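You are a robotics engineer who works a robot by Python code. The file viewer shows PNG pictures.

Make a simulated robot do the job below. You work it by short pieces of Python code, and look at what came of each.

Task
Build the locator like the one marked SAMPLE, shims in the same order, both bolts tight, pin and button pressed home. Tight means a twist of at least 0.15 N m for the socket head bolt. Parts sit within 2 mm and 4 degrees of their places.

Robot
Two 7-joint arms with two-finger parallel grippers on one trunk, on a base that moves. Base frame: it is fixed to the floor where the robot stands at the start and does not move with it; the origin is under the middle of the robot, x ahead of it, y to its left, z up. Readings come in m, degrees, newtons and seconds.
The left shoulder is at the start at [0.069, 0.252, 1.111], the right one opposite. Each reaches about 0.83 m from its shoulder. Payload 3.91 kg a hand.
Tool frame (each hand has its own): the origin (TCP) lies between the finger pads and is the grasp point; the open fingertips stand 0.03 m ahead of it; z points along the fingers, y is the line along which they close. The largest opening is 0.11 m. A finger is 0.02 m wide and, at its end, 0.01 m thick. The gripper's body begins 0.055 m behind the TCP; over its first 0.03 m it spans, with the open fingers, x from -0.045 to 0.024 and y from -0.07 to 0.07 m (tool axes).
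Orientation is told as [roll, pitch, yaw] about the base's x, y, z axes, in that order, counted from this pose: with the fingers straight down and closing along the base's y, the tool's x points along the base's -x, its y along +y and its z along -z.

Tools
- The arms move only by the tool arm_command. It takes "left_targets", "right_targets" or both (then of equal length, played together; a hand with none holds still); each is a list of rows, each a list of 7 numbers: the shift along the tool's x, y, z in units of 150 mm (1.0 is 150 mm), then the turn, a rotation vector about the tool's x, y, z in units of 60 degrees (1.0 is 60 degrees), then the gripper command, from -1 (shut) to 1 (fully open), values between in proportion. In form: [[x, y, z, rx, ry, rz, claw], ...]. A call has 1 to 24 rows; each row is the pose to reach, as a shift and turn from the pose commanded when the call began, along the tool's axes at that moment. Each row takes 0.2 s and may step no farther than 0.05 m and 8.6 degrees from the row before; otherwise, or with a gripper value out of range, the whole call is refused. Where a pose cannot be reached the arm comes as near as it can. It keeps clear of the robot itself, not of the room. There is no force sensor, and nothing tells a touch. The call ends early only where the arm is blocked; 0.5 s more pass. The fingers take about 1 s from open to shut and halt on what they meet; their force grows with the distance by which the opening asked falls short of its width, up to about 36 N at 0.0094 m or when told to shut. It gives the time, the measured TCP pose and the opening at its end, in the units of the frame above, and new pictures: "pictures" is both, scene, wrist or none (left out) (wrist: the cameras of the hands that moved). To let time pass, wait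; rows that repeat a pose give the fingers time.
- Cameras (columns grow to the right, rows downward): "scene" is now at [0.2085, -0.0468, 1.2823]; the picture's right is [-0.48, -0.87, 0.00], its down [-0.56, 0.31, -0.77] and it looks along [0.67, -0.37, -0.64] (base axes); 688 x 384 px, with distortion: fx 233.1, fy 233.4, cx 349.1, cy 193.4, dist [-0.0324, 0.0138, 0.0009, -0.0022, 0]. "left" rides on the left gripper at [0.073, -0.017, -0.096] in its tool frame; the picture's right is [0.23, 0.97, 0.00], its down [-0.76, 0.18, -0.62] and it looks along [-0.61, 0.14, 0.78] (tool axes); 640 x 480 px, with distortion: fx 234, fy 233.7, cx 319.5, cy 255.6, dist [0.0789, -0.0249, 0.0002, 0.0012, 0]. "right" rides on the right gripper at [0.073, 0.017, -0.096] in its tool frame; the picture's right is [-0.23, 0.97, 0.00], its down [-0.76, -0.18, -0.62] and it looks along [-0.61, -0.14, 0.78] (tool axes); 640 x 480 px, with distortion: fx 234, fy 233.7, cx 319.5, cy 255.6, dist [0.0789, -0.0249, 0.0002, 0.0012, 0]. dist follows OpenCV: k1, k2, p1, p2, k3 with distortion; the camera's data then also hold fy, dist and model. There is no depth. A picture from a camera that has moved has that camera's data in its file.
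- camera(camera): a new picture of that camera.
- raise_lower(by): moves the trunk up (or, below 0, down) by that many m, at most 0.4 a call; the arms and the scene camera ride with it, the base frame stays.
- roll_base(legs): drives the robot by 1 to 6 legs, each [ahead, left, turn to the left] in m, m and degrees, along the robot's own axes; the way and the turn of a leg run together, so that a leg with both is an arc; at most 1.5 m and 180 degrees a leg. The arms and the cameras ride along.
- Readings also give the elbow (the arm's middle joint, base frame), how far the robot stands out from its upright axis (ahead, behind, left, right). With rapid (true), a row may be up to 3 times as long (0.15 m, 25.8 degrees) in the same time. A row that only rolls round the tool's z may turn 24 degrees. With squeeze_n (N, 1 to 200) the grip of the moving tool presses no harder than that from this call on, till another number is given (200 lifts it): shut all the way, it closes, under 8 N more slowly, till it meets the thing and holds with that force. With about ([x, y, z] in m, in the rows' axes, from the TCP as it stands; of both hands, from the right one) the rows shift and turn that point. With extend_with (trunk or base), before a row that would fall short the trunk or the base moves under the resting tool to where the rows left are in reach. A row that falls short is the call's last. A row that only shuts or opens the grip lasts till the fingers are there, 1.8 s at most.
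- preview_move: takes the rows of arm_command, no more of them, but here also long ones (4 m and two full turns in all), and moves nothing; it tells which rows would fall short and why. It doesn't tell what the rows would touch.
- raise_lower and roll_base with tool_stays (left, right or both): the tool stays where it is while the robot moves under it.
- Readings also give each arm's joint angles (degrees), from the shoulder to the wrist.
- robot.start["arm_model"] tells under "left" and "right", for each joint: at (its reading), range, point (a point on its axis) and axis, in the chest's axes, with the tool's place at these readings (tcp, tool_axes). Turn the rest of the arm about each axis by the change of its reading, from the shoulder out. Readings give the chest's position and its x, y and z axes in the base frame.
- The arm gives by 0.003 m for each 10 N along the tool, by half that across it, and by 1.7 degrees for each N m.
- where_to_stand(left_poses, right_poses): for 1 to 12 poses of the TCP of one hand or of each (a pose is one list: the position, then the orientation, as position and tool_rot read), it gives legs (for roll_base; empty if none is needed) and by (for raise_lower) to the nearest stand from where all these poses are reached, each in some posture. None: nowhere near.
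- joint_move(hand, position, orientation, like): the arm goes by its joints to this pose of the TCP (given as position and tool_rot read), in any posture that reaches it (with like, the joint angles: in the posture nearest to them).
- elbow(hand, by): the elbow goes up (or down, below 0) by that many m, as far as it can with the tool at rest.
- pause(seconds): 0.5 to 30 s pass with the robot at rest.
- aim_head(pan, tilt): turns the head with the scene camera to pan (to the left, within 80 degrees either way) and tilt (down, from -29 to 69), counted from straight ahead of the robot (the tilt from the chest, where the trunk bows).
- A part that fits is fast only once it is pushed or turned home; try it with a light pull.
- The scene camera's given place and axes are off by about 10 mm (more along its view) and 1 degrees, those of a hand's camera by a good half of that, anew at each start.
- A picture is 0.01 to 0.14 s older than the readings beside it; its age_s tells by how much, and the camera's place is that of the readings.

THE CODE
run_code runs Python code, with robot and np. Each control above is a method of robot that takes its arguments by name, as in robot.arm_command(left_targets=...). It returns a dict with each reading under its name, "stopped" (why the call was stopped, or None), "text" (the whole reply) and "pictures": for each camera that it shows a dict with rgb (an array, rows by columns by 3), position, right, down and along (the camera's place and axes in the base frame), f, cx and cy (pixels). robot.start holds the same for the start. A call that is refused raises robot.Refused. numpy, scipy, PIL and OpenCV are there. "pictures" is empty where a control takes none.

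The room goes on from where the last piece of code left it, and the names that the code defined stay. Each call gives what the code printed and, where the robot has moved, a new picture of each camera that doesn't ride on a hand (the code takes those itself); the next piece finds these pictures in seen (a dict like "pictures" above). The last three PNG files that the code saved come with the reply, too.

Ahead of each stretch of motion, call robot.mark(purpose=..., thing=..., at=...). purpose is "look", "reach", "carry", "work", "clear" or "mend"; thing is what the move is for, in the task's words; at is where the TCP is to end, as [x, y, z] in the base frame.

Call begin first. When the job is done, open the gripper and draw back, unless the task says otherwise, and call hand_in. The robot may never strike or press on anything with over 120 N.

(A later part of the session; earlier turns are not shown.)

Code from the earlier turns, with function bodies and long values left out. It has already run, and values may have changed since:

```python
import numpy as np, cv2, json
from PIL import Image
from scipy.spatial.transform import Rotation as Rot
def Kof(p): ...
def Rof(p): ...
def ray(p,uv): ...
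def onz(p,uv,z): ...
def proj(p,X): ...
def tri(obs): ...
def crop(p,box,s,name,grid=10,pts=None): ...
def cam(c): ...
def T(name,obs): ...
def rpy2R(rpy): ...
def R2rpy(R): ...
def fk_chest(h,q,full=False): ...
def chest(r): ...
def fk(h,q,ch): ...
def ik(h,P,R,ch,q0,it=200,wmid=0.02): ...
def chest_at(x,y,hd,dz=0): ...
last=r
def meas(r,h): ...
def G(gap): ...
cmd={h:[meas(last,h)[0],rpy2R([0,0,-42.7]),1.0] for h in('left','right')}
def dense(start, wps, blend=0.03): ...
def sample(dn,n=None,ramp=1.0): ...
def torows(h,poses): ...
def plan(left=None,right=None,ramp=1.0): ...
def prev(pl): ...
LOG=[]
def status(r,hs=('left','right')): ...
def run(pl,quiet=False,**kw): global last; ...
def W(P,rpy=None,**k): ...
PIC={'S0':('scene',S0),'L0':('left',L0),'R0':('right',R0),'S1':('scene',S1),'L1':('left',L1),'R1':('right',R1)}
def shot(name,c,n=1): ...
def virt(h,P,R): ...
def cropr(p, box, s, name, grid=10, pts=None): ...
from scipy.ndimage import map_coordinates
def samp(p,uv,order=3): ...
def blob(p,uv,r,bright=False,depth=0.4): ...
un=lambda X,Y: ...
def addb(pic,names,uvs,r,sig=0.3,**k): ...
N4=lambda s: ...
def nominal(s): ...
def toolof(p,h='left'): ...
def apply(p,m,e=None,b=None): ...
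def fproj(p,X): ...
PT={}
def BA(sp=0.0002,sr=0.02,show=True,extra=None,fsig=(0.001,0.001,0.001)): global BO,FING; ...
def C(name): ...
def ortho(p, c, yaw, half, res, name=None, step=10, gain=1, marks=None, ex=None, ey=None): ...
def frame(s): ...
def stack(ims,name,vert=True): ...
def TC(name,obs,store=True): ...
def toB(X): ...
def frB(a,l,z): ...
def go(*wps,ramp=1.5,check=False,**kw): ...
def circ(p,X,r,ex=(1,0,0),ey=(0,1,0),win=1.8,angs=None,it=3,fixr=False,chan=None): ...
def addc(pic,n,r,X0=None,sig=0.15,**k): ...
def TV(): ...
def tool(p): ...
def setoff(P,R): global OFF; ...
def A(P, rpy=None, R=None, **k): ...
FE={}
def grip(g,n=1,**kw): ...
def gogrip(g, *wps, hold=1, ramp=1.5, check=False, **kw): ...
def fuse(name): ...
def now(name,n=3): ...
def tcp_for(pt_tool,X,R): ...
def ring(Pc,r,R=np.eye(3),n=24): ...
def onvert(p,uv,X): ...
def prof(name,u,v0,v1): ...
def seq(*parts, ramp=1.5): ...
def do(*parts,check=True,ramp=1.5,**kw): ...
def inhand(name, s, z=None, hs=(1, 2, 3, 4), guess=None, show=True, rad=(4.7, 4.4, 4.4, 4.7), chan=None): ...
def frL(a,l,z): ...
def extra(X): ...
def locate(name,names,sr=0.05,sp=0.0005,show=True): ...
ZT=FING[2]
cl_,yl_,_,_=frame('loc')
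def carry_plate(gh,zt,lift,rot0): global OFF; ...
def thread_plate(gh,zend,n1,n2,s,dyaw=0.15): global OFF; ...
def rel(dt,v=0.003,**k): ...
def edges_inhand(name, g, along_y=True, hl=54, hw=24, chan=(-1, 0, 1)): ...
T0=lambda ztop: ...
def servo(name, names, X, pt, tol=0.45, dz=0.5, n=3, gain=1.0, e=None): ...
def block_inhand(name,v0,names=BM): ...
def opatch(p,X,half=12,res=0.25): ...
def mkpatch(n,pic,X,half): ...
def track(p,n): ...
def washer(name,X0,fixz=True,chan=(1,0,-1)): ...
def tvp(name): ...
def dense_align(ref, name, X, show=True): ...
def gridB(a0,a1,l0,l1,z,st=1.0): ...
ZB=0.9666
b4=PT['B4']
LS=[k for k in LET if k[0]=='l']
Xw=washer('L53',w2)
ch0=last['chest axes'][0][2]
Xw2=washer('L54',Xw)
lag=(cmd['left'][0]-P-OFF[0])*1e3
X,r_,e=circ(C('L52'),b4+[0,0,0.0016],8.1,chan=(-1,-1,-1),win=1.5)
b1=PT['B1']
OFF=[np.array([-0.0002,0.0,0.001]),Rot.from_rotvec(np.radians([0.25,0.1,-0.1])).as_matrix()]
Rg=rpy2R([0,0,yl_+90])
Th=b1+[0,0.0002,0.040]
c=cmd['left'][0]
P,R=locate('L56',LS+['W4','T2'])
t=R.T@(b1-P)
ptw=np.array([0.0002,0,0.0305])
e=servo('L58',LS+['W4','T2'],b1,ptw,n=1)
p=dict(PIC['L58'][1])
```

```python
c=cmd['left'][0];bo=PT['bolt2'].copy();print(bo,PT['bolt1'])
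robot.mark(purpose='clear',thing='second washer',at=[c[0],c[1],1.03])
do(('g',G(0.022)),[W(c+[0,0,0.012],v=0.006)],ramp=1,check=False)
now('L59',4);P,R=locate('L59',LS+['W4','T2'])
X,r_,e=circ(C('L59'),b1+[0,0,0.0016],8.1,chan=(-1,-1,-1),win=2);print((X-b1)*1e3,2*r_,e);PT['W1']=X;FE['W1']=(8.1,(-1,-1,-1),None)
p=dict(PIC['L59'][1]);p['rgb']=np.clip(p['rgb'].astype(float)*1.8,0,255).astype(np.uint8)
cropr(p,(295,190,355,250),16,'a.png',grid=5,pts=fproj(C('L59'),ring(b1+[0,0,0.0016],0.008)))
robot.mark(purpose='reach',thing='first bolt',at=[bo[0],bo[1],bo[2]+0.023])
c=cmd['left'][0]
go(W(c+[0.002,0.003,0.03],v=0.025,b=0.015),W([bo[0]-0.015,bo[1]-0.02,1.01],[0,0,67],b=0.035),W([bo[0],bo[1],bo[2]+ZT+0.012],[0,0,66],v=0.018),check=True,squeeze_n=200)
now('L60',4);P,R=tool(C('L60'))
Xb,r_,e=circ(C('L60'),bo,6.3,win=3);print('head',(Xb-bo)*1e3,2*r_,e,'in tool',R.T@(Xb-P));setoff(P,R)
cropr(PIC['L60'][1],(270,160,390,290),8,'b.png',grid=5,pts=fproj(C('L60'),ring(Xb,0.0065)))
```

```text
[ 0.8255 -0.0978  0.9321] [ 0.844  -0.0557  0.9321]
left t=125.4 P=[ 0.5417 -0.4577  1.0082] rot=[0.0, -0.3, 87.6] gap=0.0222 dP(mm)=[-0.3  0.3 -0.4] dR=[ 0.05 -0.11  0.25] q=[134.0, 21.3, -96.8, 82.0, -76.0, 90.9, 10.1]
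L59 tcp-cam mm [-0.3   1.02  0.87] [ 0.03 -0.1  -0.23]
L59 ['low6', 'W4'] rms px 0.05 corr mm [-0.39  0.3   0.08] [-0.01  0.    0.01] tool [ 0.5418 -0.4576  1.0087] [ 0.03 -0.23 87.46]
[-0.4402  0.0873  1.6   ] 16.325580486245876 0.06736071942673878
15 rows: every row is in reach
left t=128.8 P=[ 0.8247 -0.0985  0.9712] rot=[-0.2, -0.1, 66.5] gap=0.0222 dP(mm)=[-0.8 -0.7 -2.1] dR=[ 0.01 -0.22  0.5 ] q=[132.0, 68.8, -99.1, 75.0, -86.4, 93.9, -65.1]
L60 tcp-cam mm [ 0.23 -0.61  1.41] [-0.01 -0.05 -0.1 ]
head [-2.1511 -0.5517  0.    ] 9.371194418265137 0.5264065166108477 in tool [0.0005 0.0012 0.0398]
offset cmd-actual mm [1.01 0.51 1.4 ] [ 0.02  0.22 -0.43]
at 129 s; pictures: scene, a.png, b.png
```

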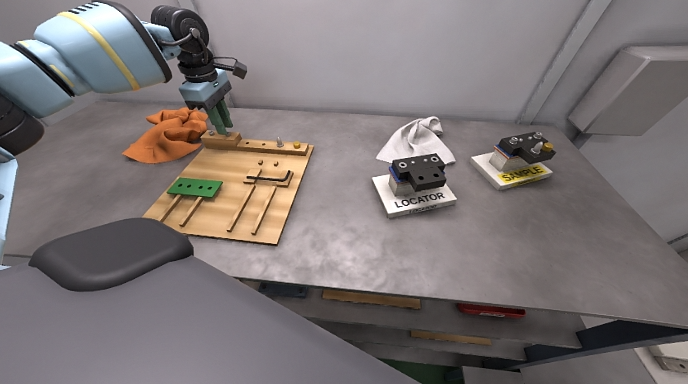

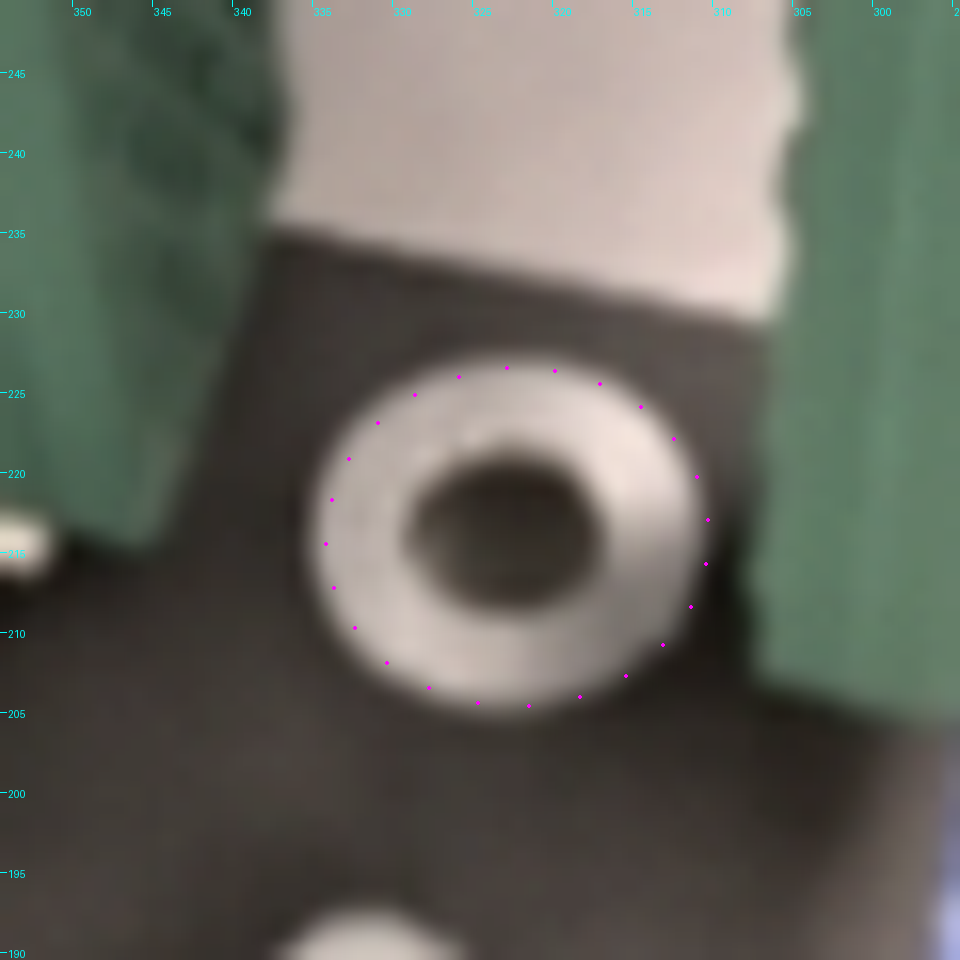

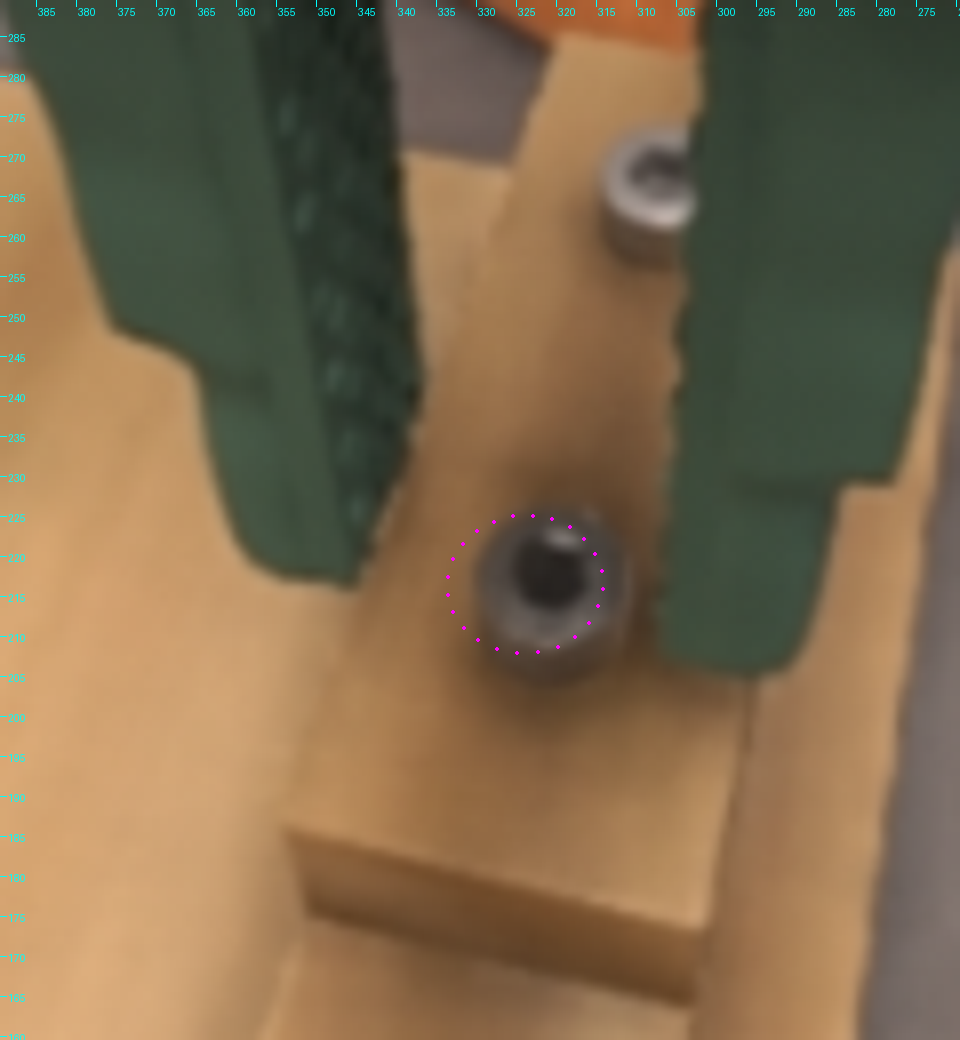

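```python
Xb=onz(C('L60'),(320.8,217.4),bo[2]);t=R.T@(Xb-P);print((Xb-bo)*1e3,t,R.T@(bo-P))
print('rack corners',toB(onz(C('L60'),(354,186.3),0.9244)),toB(onz(C('L60'),(301.5,173.3),0.9244)))
Rg=rpy2R([0,0,66]);tg_=(Xb+bo)/2+[0,0,0.0228]
do([A(tg_+[0,0,0.009],R=Rg,v=0.005,b=0.002),A(tg_,R=Rg,v=0.005)],('g',-1))
now('L61',6);P,R=tool(C('L61'));print(R.T@(bo-P),R2rpy(R))
p=dict(PIC['L61'][1]);p['rgb']=np.clip(p['rgb'].astype(float)*1.8,0,255).astype(np.uint8)
cropr(p,(295,200,350,255),18,'a.png',grid=5,pts=fproj(TV(),ring([0,0,0.0228],0.0065)))
```

```text
[-0.0385 -0.3734  0.    ] [-0.0005 -0.0007  0.0398] [-0.0008 -0.0006  0.0398]
rack corners [146.6905 117.2512 924.4   ] [181.0684 117.2036 924.4   ]
6 rows: every row is in reach
left t=130.6 P=[ 0.825  -0.0965  0.9553] rot=[0.2, 0.1, 65.9] gap=0.0121 dP(mm)=[-1.5  0.9 -1. ] dR=[-0.03  0.01  0.33] q=[130.0, 68.9, -99.4, 74.7, -86.4, 92.1, -65.9]
L61 tcp-cam mm [-0.64  0.86 -1.22] [0.04 0.1  0.02]
[ 0.0006 -0.0006  0.0226] [ 0.2275  0.0325 65.9106]
at 131 s; pictures: scene, a.png
```

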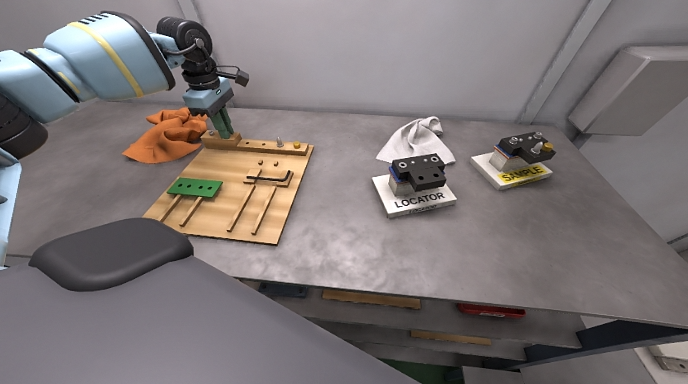

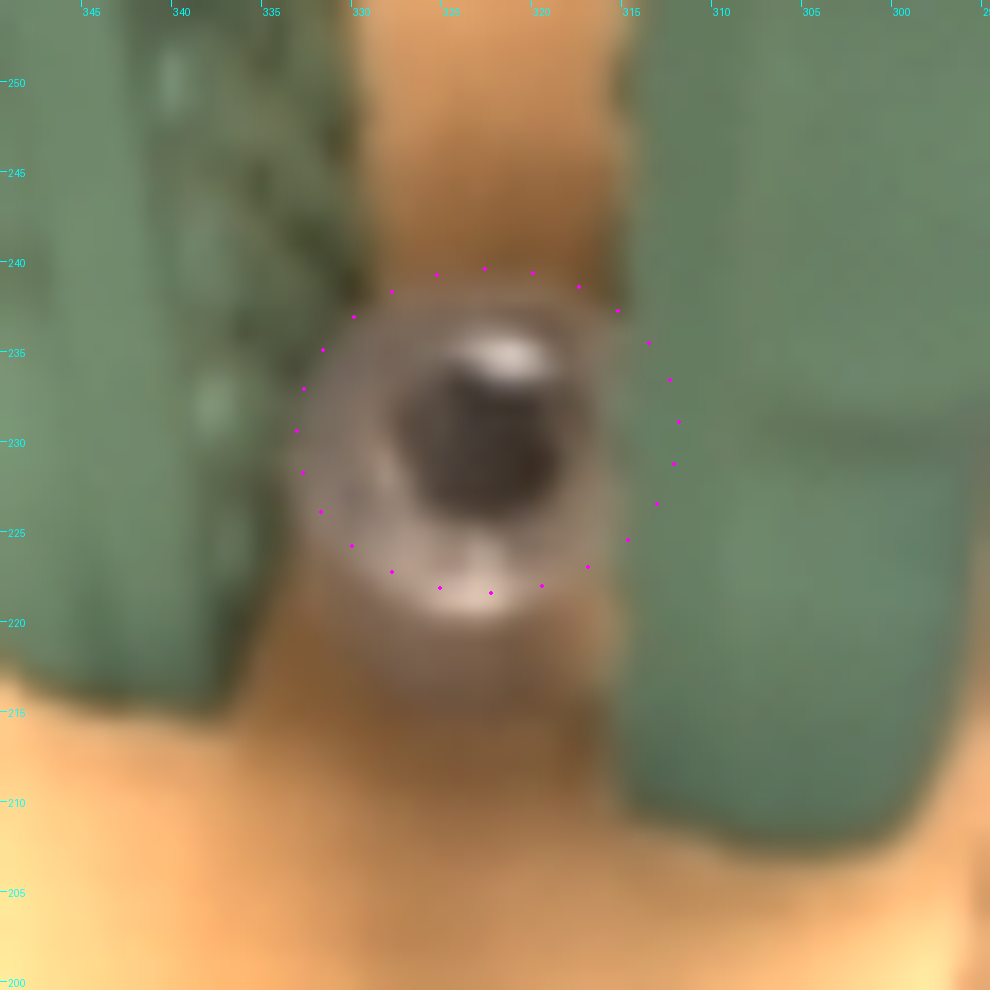

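```python
robot.mark(purpose='carry',thing='first bolt into the right hole',at=[b4[0],b4[1],1.006])
c=cmd['left'][0];Th=b4+[0,0,0.081]
wps=[W(c+[0,0,0.044],v=0.016,b=0.003),W(c+[-0.03,-0.05,0.11],[0,0,100],b=0.05,w=8.3),W([0.62,-0.42,1.075],[0,0,190],b=0.05,w=8.3),W(Th+[0.002,0.004,0.014],[0,0,238],b=0.008,w=8.3),W(Th,[0,0,240],v=0.012)]
pl=plan(left=wps,ramp=1.5);prev(pl)
old=list(cmd['left'])
r=robot.preview_move(left_targets=torows('left',[pl['left'][i] for i in range(0,len(pl['left']),3)]+[pl['left'][-1]]+[(b4+[0,0,0.035],rpy2R([0,0,y]),-1) for y in(240,200,160,120,80,40,0,-40,-70,-80,-85)]));print(r['text'])
```

```text
27 rows: every row is in reach
every row is in reach
at 131 s; pictures: scene
```

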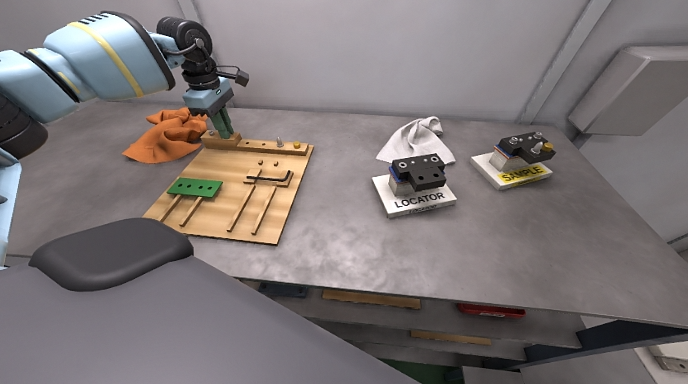

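```python
wps=[W(c+[0,0,0.044],v=0.024,b=0.003),W(c+[-0.03,-0.05,0.11],[0,0,100],b=0.05,w=8.5),W([0.62,-0.42,1.075],[0,0,190],b=0.05,w=8.5),W(Th+[0.001,0.002,0.008],[0,0,239],b=0.006,w=8.5),W(Th,[0,0,240],v=0.015)]
pl=plan(left=wps,ramp=1.0);print(len(pl['left']))
if len(pl['left'])>24:
    wps[3]['R']=rpy2R([0,0,230]);wps[4]['R']=rpy2R([0,0,234]);pl=plan(left=wps,ramp=1.0);print(len(pl['left']))
run(pl)
now('L62',6);P,R=locate('L62',LS+['W4','W1','T1','T2']);print('hole in tool',R.T@(b4-P));setoff(P,R)
Image.fromarray(PIC['L62'][1]['rgb']).rotate(180).resize((1280,960),Image.BICUBIC).save('a.png')
cropr(PIC['L62'][1],(295,175,350,245),14,'b.png',grid=5,pts=np.vstack([fproj(TV(),ring([0.0007,0,0.0655],0.004)),fproj(C('L62'),ring(PT['W4'],0.008))]))
```

```text
24
left t=135.9 P=[ 0.5378 -0.5287  1.0474] rot=[0.2, 0.0, -120.2] gap=0.0121 dP(mm)=[-0.6  0.8 -0.2] dR=[-0.1  -0.17 -0.2 ] q=[138.7, 5.8, -102.7, 57.9, -68.1, 91.8, 152.7]
L62 tcp-cam mm [ 0.17 -1.42 -1.07] [-0.04 -0.09 -0.03]
L62 ['low0', 'W4', 'W1'] rms px 0.2 corr mm [-0.49  0.27  0.01] [-0.04  0.    0.01] tool [ 0.5379 -0.5289  1.0469] [   0.19    0.02 -120.21]
hole in tool [-0.0003  0.0005  0.0803]
offset cmd-actual mm [ 0.55 -0.61  0.67] [0.08 0.18 0.21]
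at 136 s; pictures: scene, a.png, b.png
```

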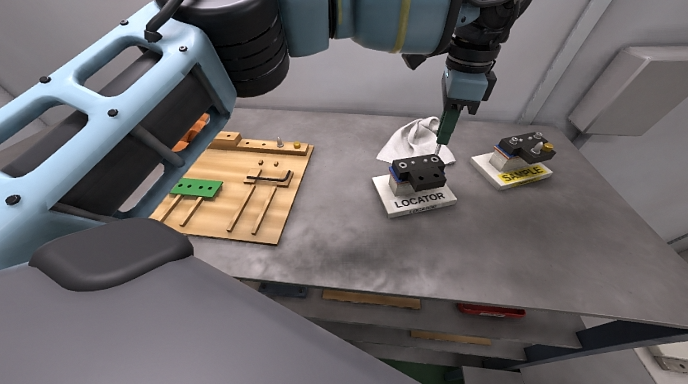

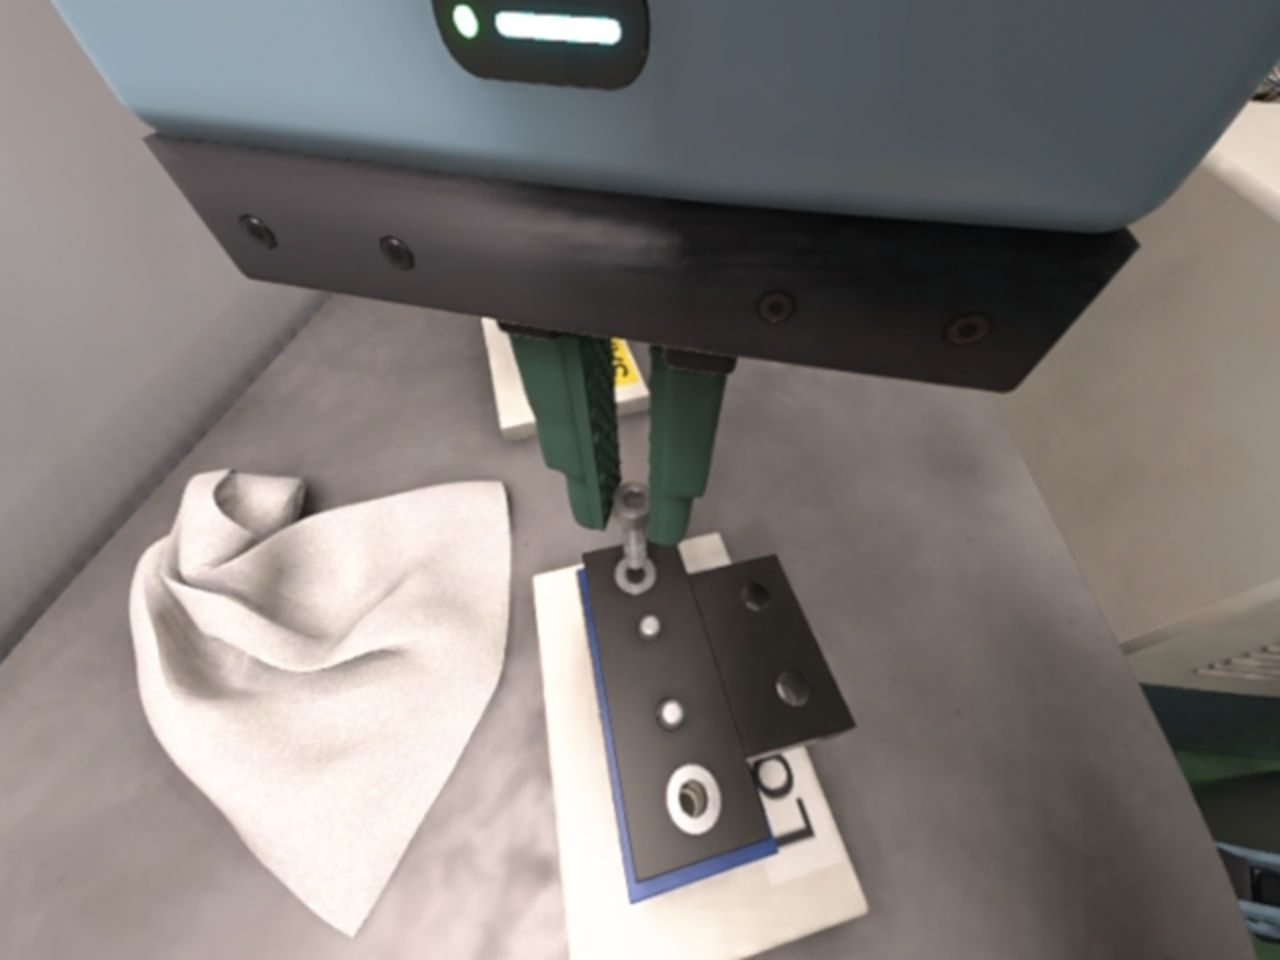

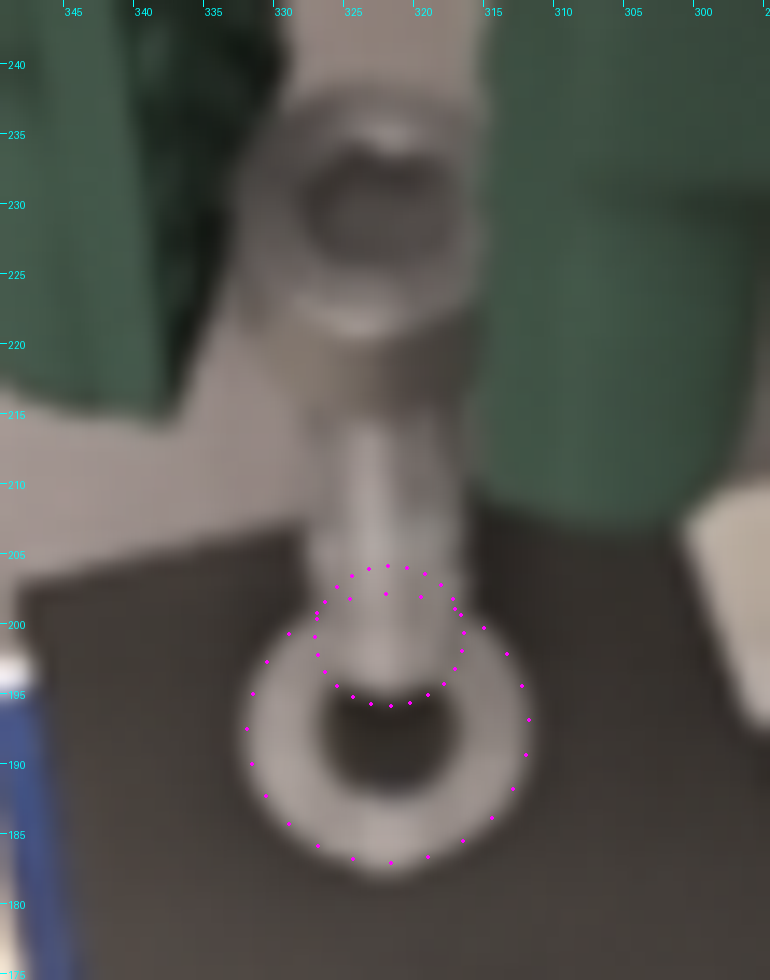

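```python
ptb=np.array([0.0007,0.0001,0.066]);LB=LS+['W4','W1','T1','T2']
go(rel([-0.9,0.3,6],v=0.005,b=0.0005),rel([-0.9,0.3,10.3],v=0.003),ramp=1)
e=servo('L63',LB,(b4+PT['W4'])/2+[0,0,0.0008],ptb,n=1)
cropr(PIC['L63'][1],(300,180,345,240),16,'a.png',grid=5,pts=np.vstack([fproj(TV(),ring([0.0007,0,0.0655],0.004)),fproj(C('L63'),ring(PT['W4'],0.008))]))
```

```text
left t=137.0 P=[ 0.5383 -0.531   1.037 ] rot=[0.2, 0.0, -120.0] gap=0.0121 dP(mm)=[ 0.  -0.5 -0.3] dR=[-0.1  -0.17  0.  ] q=[137.8, 5.8, -103.0, 58.2, -68.5, 90.9, 152.9]
L63 tcp-cam mm [ 0.24  0.37 -1.23] [-0.09  0.03 -0.16]
off mm [ 0.04 -0.54  2.03] rot [   0.15   -0.03 -120.08]
offset cmd-actual mm [-0.1  -0.32  1.07] [0.11 0.11 0.08]
at 137 s; pictures: scene, a.png
```

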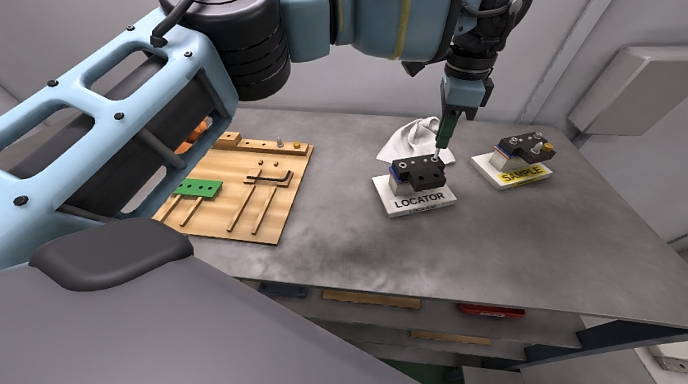

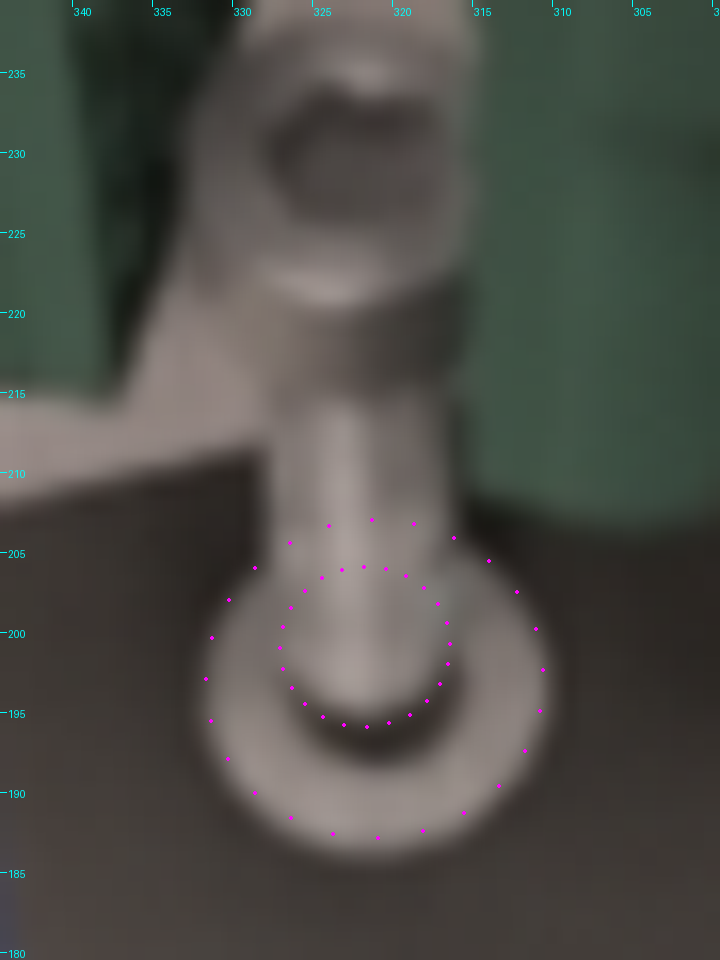

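```python
go(rel([0,-0.3,1.5],v=0.002,b=0),rel([0,-0.3,8],v=0.003),ramp=1)
now('L64',3);P,R=locate('L64',LS+['W1','T1','T2']);d=(cmd['left'][0]-P-OFF[0])*1e3;print('lag',d,'hole in tool',R.T@(b4-P),last['chest axes'][0])
if d[2]>-1.5:
    go(rel([0,0,24.5],v=0.005),ramp=1)
    now('L65',3);P,R=locate('L65',LS+['W1','T1','T2']);d=(cmd['left'][0]-P-OFF[0])*1e3;print('lag',d,'hole in tool',R.T@(b4-P),last['chest axes'][0])
    print('tip over riser mm',((P+R@ptb)[2]-cl_[2])*1e3)
    cropr(PIC['L65'][1],(290,180,360,250),14,'a.png',grid=5)
```

```text
left t=138.1 P=[ 0.5384 -0.5302  1.0293] rot=[0.3, -0.1, -120.0] gap=0.0121 dP(mm)=[0.4 0.1 0. ] dR=[-0.24 -0.21  0.  ] q=[137.2, 6.1, -103.3, 59.0, -68.9, 90.0, 153.3]
L64 tcp-cam mm [-0.39  0.06 -0.84] [-0.05 -0.11 -0.28]
L64 ['low0', 'W1'] rms px 0.12 corr mm [-0.6   0.08 -0.22] [-0.04  0.01  0.02] tool [ 0.5379 -0.53    1.0287] [   0.28   -0.06 -120.16]
lag [ 0.2031 -0.0013 -0.4906] hole in tool [ 0.0007 -0.0001  0.0621] [0.6439, -0.5918, -0.4849]
left t=139.5 P=[ 0.5372 -0.5307  1.0041] rot=[0.2, 0.0, -120.0] gap=0.0121 dP(mm)=[-0.8 -0.4 -0.7] dR=[-0.1  -0.17  0.  ] q=[135.3, 6.6, -104.2, 60.8, -70.1, 87.6, 154.2]
L65 tcp-cam mm [-0.34  0.27 -0.58] [-0.05 -0.1  -0.15]
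L65 ['low0', 'low1', 'W1'] rms px 0.31 corr mm [ 0.71  0.6  -0.26] [-0.06 -0.02  0.04] tool [ 0.538  -0.53    1.0036] [   0.22    0.03 -120.05]
lag [ 0.1243 -0.0151  0.1117] hole in tool [0.0006 0.     0.037 ] [0.644, -0.5918, -0.4849]
tip over riser mm -1.8408699525989114
at 140 s; pictures: scene, a.png
```

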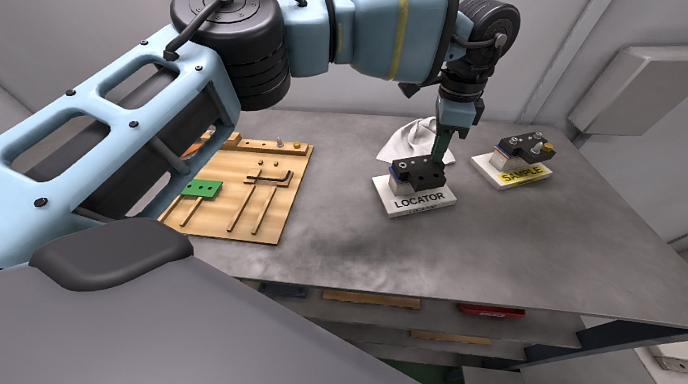

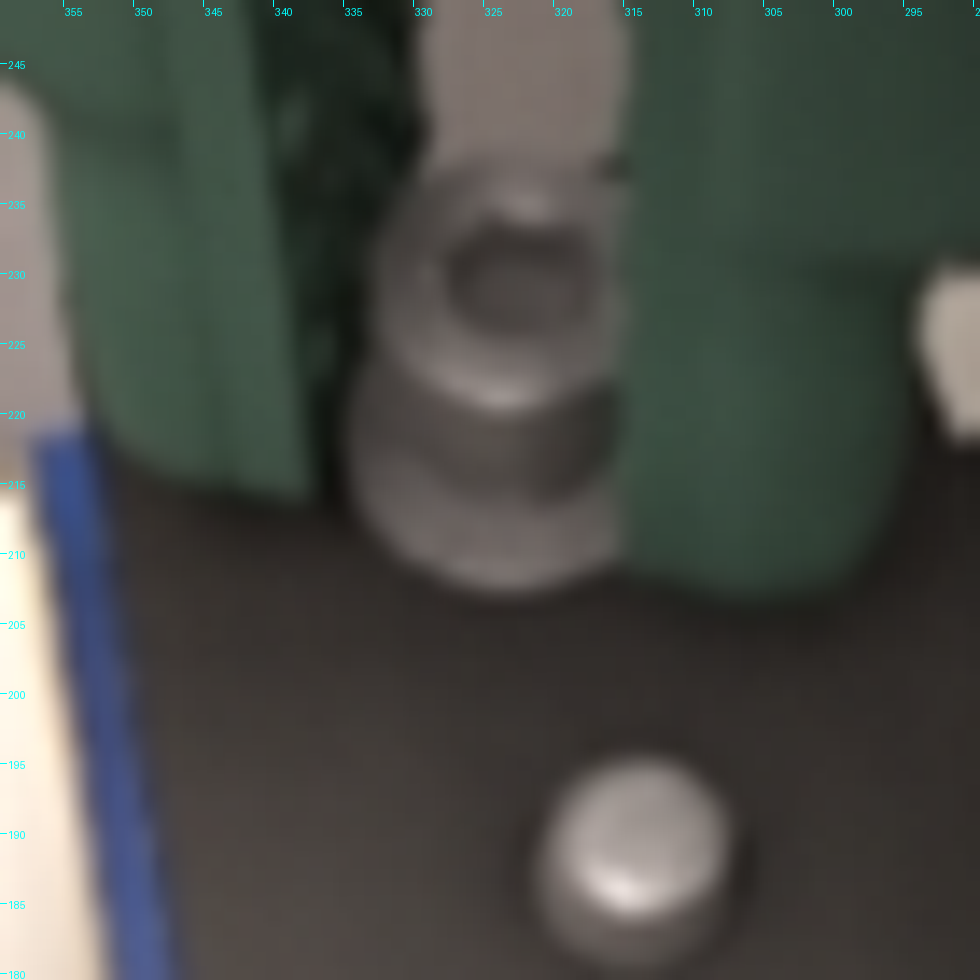

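```python
LB2=LS+['W1','T1','T2']
go(rel([0,0,3.0],v=0.002),ramp=0.5)
now('L66',3);P,R=locate('L66',['low0','W1']);d=(cmd['left'][0]-P-OFF[0])*1e3;print('lag',d,'hole in tool',R.T@(b4-P),last['chest axes'][0])
P5,R5=locate('L65',['low0','W1']);print('moved',(P-P5)*1e3)
```

```text
left t=140.2 P=[ 0.5372 -0.5307  1.0041] rot=[0.3, -0.1, -120.0] gap=0.0121 dP(mm)=[-0.8 -0.4  2.3] dR=[-0.24 -0.21  0.  ] q=[135.2, 6.7, -104.2, 60.8, -70.2, 87.5, 154.2]
L66 tcp-cam mm [-0.4   0.34 -0.62] [-0.1  -0.16 -0.12]
L66 ['low0', 'W1'] rms px 0.11 corr mm [ 0.7   0.56 -0.4 ] [-0.03 -0.01  0.03] tool [ 0.5379 -0.5299  1.0034] [   0.26   -0.02 -120.05]
lag [ 0.1922 -0.0712 -2.6989] hole in tool [0.0006 0.0001 0.0368] [0.6441, -0.5919, -0.4845]
L65 ['low0', 'W1'] rms px 0.1 corr mm [ 0.71  0.56 -0.37] [-0.03 -0.01  0.02] tool [ 0.5379 -0.53    1.0035] [   0.19    0.05 -120.07]
moved [-0.03    0.0431 -0.0481]
at 140 s; pictures: scene
```

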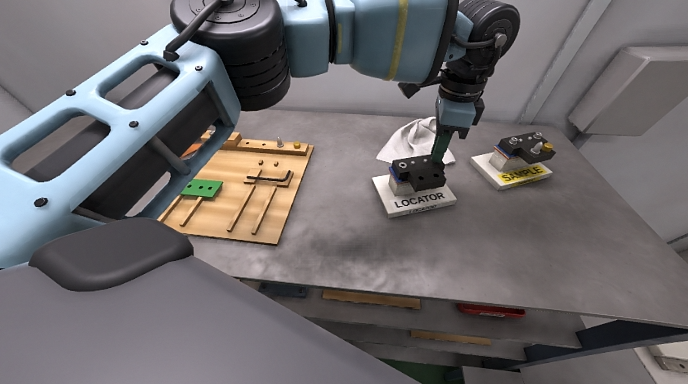

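```python
def roll_rows(total,g,step=23.5,first=12):
    s=np.sign(total);n=int(np.ceil((abs(total)-2*first)/step));a=np.r_[first,first+np.arange(1,n+1)*(abs(total)-2*first)/n,abs(total)] if abs(total)>2*first else np.array([abs(total)/2,abs(total)])
    return [[0.,0.,0.,0.,0.,float(s*x/60),float(g)] for x in a]
def roll(total,about=None,pre=None,post=None,step=23.5):
    # turn about the tool's z (positive: clockwise from above); pre/post are grip values before and after
    global last
    c=cmd['left'];g=c[2] if pre is None else pre
    rows=([[0.]*6+[float(pre)]] if pre is not None else [])+roll_rows(total,g,step)
    if post is not None: rows.append(rows[-1][:6]+[float(post)]);g=post
    kw={} if about is None else dict(about=[float(x) for x in about])
    r=robot.arm_command(left_targets=rows,**kw);last=r
    Rz=Rot.from_rotvec([0,0,np.radians(total)]).as_matrix();ab=np.zeros(3) if about is None else np.array(about)
    cmd['left']=[c[0]+c[1]@(ab-Rz@ab),c[1]@Rz,g];LOG.append(({'left':list(cmd['left'])},{k:v for k,v in r.items() if k!='pictures'}))
    if r['stopped']: print('STOPPED',r['stopped'],r['text'])
    status(r,['left']);return r
robot.mark(purpose='work',thing='screw in the first bolt',at=[b4[0],b4[1],1.002])
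try: r=roll(320,about=[0.0006,0,0])
except robot.Refused as ex: print('refused',ex)
now('L67',4);P,R=locate('L67',LS+['W1','T1','T2']);d=(cmd['left'][0]-P-OFF[0])*1e3;print('lag',d,'hole in tool',R.T@(b4-P),last['chest axes'][0])
cropr(PIC['L67'][1],(290,180,360,250),14,'a.png',grid=5)
```

```text
left t=143.6 P=[ 0.5387 -0.5287  1.0026] rot=[0.0, -0.2, -80.0] gap=0.0121 dP(mm)=[0.3 1.7 0.8] dR=[-0.2  -0.03  0.  ] q=[126.8, 7.8, -88.2, 61.1, -84.7, 96.0, -163.7]
L67 tcp-cam mm [ 1.46  0.42 -0.22] [ 0.06  0.09 -0.02]
L67 ['W1'] rms px 0.01 corr mm [-0.53 -0.54 -0.11] [-0.01  0.01 -0.  ] tool [ 0.5381 -0.53    1.0024] [  0.03  -0.27 -80.01]
lag [ 0.4257 -0.0689 -1.6646] hole in tool [0.0006 0.0004 0.0358] [0.6441, -0.592, -0.4843]
at 144 s; pictures: scene, a.png
```

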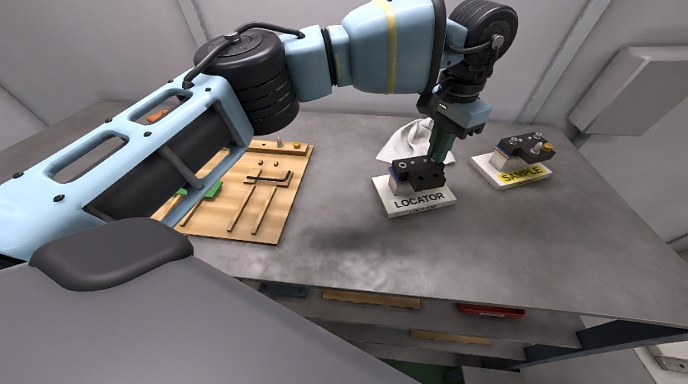

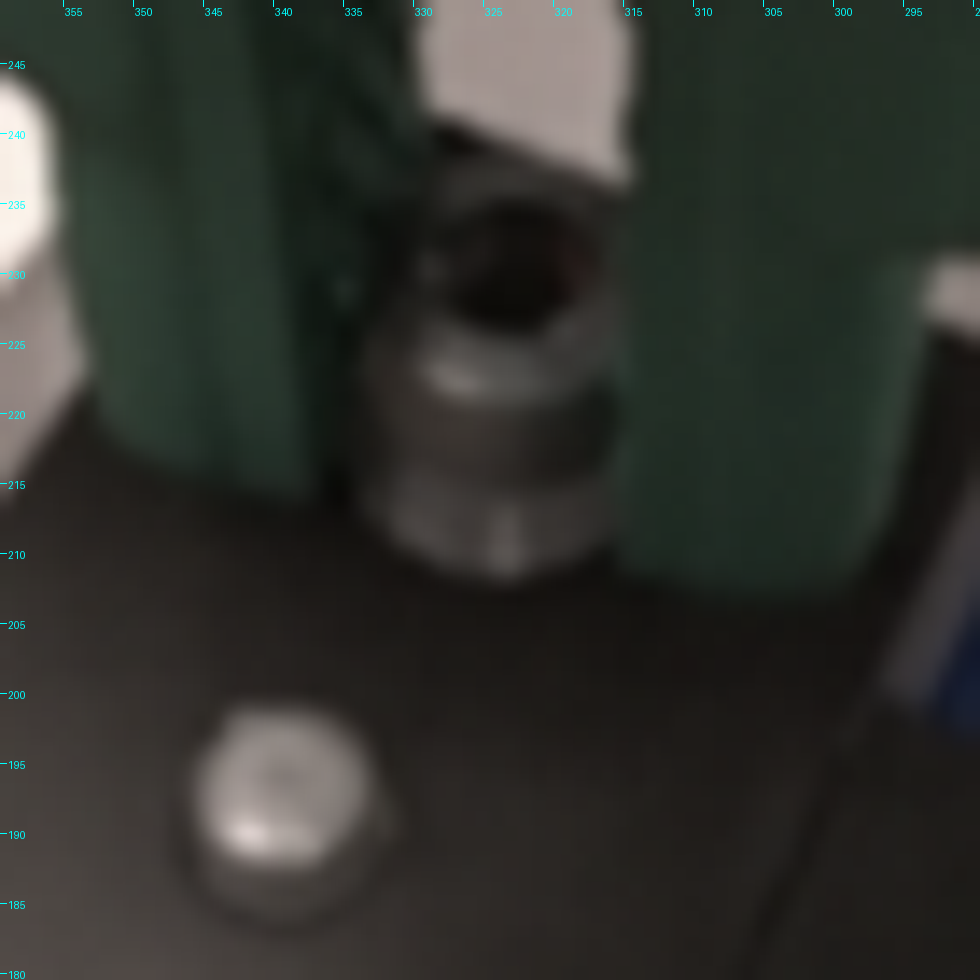

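```python
def rows_cmd(rows,**kw):
    # rows of (x,y,z in mm, roll in degrees, grip) relative to the commanded pose
    global last
    c=cmd['left'];r=robot.arm_command(left_targets=[[float(x/150),float(y/150),float(z/150),0.,0.,float(a/60),float(g)] for x,y,z,a,g in rows],**kw);last=r
    x,y,z,a,g=rows[-1];cmd['left']=[c[0]+c[1]@np.array([x,y,z])*1e-3,c[1]@Rot.from_rotvec([0,0,np.radians(a)]).as_matrix(),g]
    LOG.append(({'left':list(cmd['left'])},{k:v for k,v in r.items() if k!='pictures'}))
    if r['stopped']: print('STOPPED',r['stopped'],r['text'])
    status(r,['left']);return r
GO=G(0.019)
def angles(total,step=23.5): return [r[5]*60 for r in roll_rows(total,0,step)]
def windback(total,shift):
    x,y,z=shift;return rows_cmd([(0,0,z*0.7,0,-1),(0,0,z*0.7,0,GO),(x,y,z,-6,GO)]+[(x,y,z,-6+a,GO) for a in angles(-(total-6))])
def stroke(total,feed=1.25,step=23.5):
    return rows_cmd([(0,0,0,0,-1)]+[(0,0,feed*a/360,a,-1) for a in angles(total,step)])
def headpos(name,u,v,z): 
    P,R=tool(C(name));return R.T@(onz(C(name),(u,v),z)-P)
zc=cmd['left'][0][2];print(zc)
windback(332,(0.5,0.2,-(1.0036-zc)*1e3))
now('L68',4);P,R=locate('L68',['low0','W1']);print('hole in tool',R.T@(b4-P),(cmd['left'][0]-P)*1e3)
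cropr(PIC['L68'][1],(290,180,360,250),14,'a.png',grid=5,pts=fproj(C('L68'),ring([b4[0],b4[1],0.9796],0.0065)))
```

```text
1.0018000000000002
left t=147.7 P=[ 0.5389 -0.5301  1.0042] rot=[0.1, -0.1, -107.6] gap=0.019 dP(mm)=[ 0.4 -0.2  0.6] dR=[-0.13 -0.06  0.4 ] q=[135.3, 6.8, -104.4, 61.0, -69.9, 87.3, 166.6]
L68 tcp-cam mm [ 0.84 -0.49 -0.46] [ 0.02  0.07 -0.06]
L68 ['low0', 'W1'] rms px 0.14 corr mm [-0.35  1.22 -0.94] [-0.04 -0.    0.03] tool [ 0.5387 -0.5294  1.0031] [   0.12   -0.18 -107.61]
hole in tool [-0.0001 -0.0003  0.0365] [-0.1881 -0.4552  0.5156]
at 148 s; pictures: scene, a.png
```

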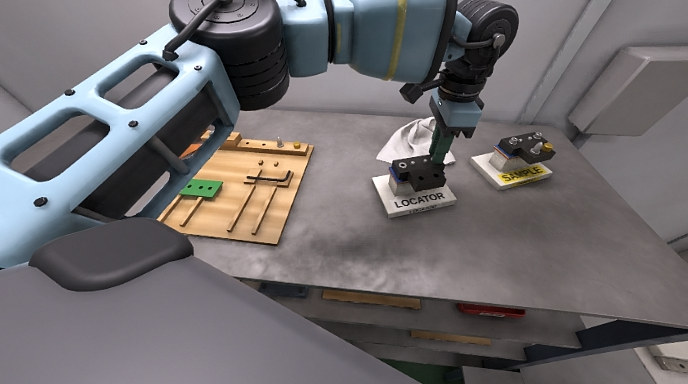

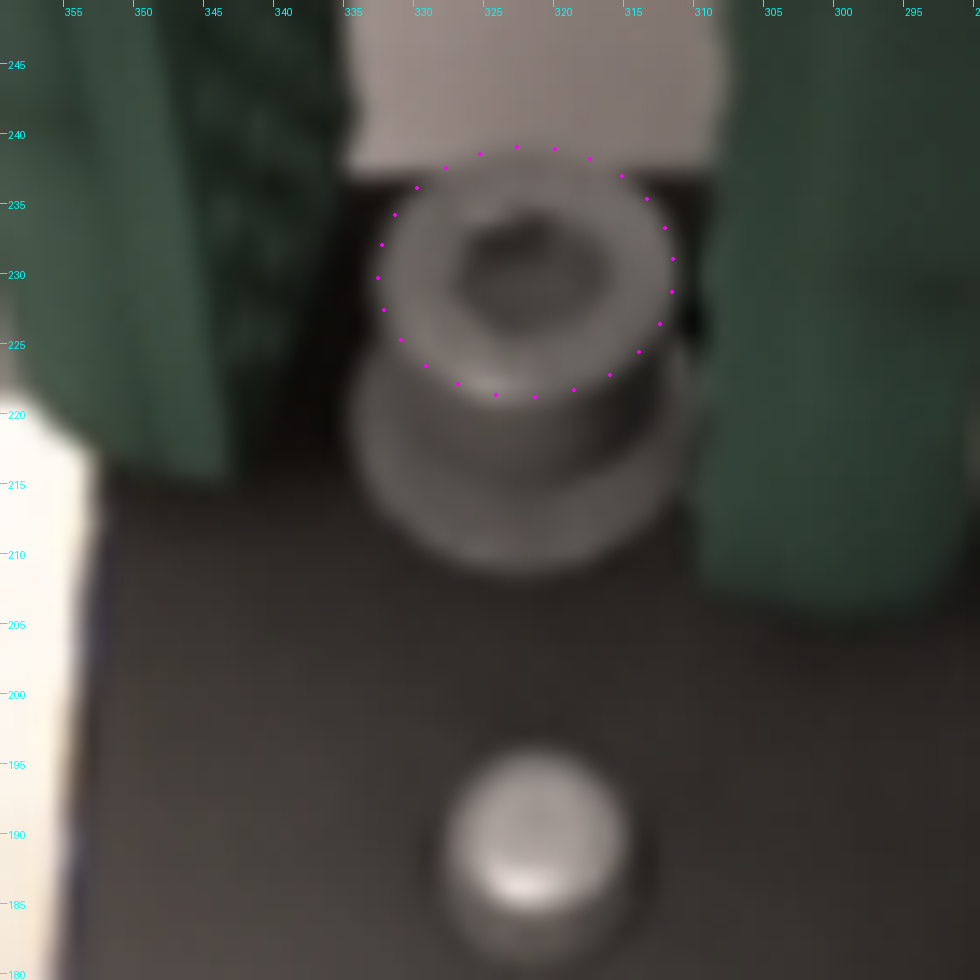

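```python
def hview(name,hole,ztop,lm):
    now(name,4);P,R=locate(name,lm,show=False);print('hole in tool',(R.T@(hole-P)*1e3).round(2),'cmd-actual',((cmd['left'][0]-P)*1e3).round(2))
    p=dict(PIC[name][1]);p['rgb']=np.clip(p['rgb'].astype(float)*1.6,0,255).astype(np.uint8)
    cropr(p,(302,202,342,244),14,'t.png',grid=5,pts=fproj(C(name),ring([hole[0],hole[1],ztop],0.0065)));return Image.open('t.png').copy()
ims=[]
for k,zt_ in((69,0.9784),(70,0.9773)):
    stroke(332);print(last['chest axes'][0])
    windback(332,(0,0,-1.15))
    ims.append(hview('L%d'%k,b4,zt_,['low0','W1']))
stack(ims,'a.png',False)
import os;os.remove('t.png')
```

```text
left t=151.7 P=[ 0.5377 -0.53    1.0016] rot=[0.0, -0.1, -79.8] gap=0.0115 dP(mm)=[-0.8 -0.1 -0.8] dR=[-0.1  -0.02  0.2 ] q=[126.2, 7.7, -87.8, 61.0, -85.2, 96.2, -163.4]
[0.6449, -0.5927, -0.4825]
left t=155.9 P=[ 0.5375 -0.5303  1.004 ] rot=[0.2, -0.1, -107.8] gap=0.0196 dP(mm)=[-1.  -0.4  0.4] dR=[-0.16 -0.16  0.2 ] q=[135.0, 6.7, -104.2, 60.8, -70.3, 87.4, 166.5]
L69 tcp-cam mm [-0.02 -1.26 -0.38] [-0.04 -0.12  0.  ]
hole in tool [ 0.51 -0.71 37.56] cmd-actual [-0.36  0.32 -0.57]
left t=160.0 P=[ 0.5377 -0.5297  1.0022] rot=[0.0, 0.0, -80.1] gap=0.0121 dP(mm)=[-0.8  0.2 -0.2] dR=[ 0.   0.  -0.1] q=[127.2, 7.7, -88.9, 60.9, -84.0, 95.8, -163.9]
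[0.6436, -0.5915, -0.4857]
left t=164.3 P=[ 0.5391 -0.5304  1.0043] rot=[0.3, 0.1, -107.6] gap=0.0194 dP(mm)=[ 0.6 -0.5  0.7] dR=[ 0.   -0.32  0.4 ] q=[134.9, 6.6, -104.1, 60.8, -70.5, 87.5, 166.7]
L70 tcp-cam mm [ 1.07  0.65 -2.51] [-0.1  -0.04 -0.  ]
hole in tool [ 0.56 -0.76 36.84] cmd-actual [-0.34  0.46  0.15]
at 164 s; pictures: scene, a.png
```

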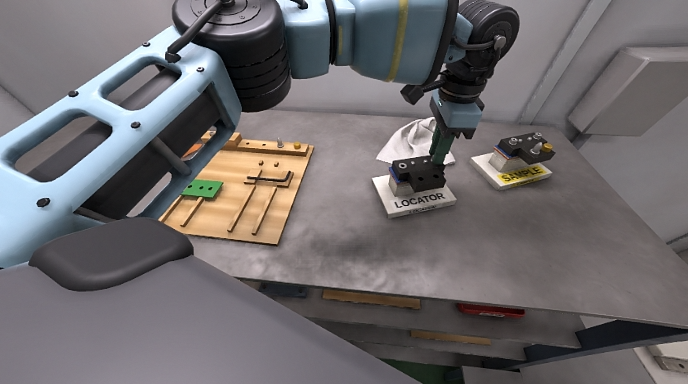

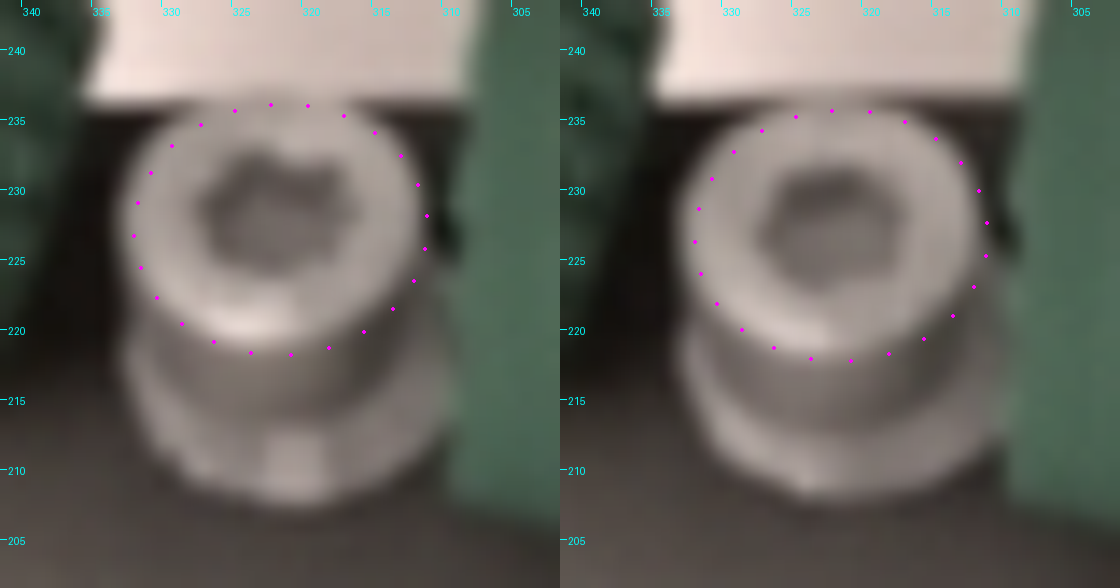

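```python
def hexang(name,z,c0=None):
    p=tvp(name);im=p['rgb'].astype(float).mean(2)
    X,r_,e=circ(p,[0,0,z] if c0 is None else c0,3.2,chan=(1,1,1),win=1.8)
    th=np.radians(np.arange(0,360,5));rr=np.arange(2.0,4.6,0.05)
    Q=X+np.stack([np.cos(th)[:,None]*rr,np.sin(th)[:,None]*rr,0*th[:,None]*rr],-1)*1e-3
    uv=fproj(p,Q.reshape(-1,3)).reshape(len(th),len(rr),2);I=map_coordinates(im,[uv[...,1],uv[...,0]],order=3)
    g=np.maximum(np.gradient(I,axis=1),0)**2;ed=(g*rr).sum(1)/(g.sum(1)+1e-9);h=(ed*np.exp(6j*th)).mean()
    print(name,'socket centre',(X*1e3).round(2),'d',round(2*r_,2),'corner angle',round(np.degrees(np.angle(h))/6%60,1),'amp',abs(h).round(3));return X
def headview(name,z,X=None,gain=None):
    p=tvp(name);X=np.array([0,0,z]) if X is None else X
    im=ortho(p,X,0,(10,10),0.05,step=0,ex=np.array([-1.,0,0]),ey=np.array([0,1.,0]));a=np.array(im).astype(float);m=np.percentile(a[100:300,100:300],98)
    return Image.fromarray(np.clip(a*230/m,0,255).astype(np.uint8))
for n,z in(('L65',0.0228),('L67',0.0228),('L68',0.0235),('L69',0.0252),('L70',0.026)): hexang(n,z)
stroke(332)
now('L71',8);P,R=locate('L71',['W1','low0']);print((cmd['left'][0]-P)*1e3,'yaw lag',np.degrees(Rot.from_matrix(R@cmd['left'][1].T).as_rotvec())[2])
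hexang('L71',0.026)
stack([headview(n,z) for n,z in(('L65',0.0228),('L67',0.0228),('L70',0.026),('L71',0.026))],'a.png',False)
```

```text
L65 socket centre [ 0.9  -0.34 22.8 ] d 6.65 corner angle 32.0 amp 0.03
L67 socket centre [ 0.26  0.17 22.8 ] d 6.98 corner angle 42.7 amp 0.024
L68 socket centre [ 0.15 -0.62 23.5 ] d 6.57 corner angle 57.7 amp 0.04
L69 socket centre [ 0.29 -0.41 25.2 ] d 6.67 corner angle 31.7 amp 0.047
L70 socket centre [ 0.57 -0.32 26.  ] d 6.6 corner angle 1.4 amp 0.067
left t=168.3 P=[ 0.5391 -0.53    1.0025] rot=[0.0, 0.0, -80.0] gap=0.0104 dP(mm)=[ 0.6 -0.1  0.1] dR=[0. 0. 0.] q=[125.5, 7.6, -87.2, 60.8, -85.9, 96.4, -163.9]
L71 tcp-cam mm [ 0.85  0.59 -1.82] [-0.03  0.23 -0.02]
L71 ['W1'] rms px 0.01 corr mm [0.16 0.16 0.04] [ 0. -0.  0.] tool [ 0.539  -0.5303  1.0016] [ -0.02  -0.15 -80.01]
[-0.5366  0.4339  0.8067] yaw lag -0.013505646056974647
L71 socket centre [ 0.16  0.05 26.  ] d 7.0 corner angle 1.5 amp 0.015
at 168 s; pictures: scene, a.png
```

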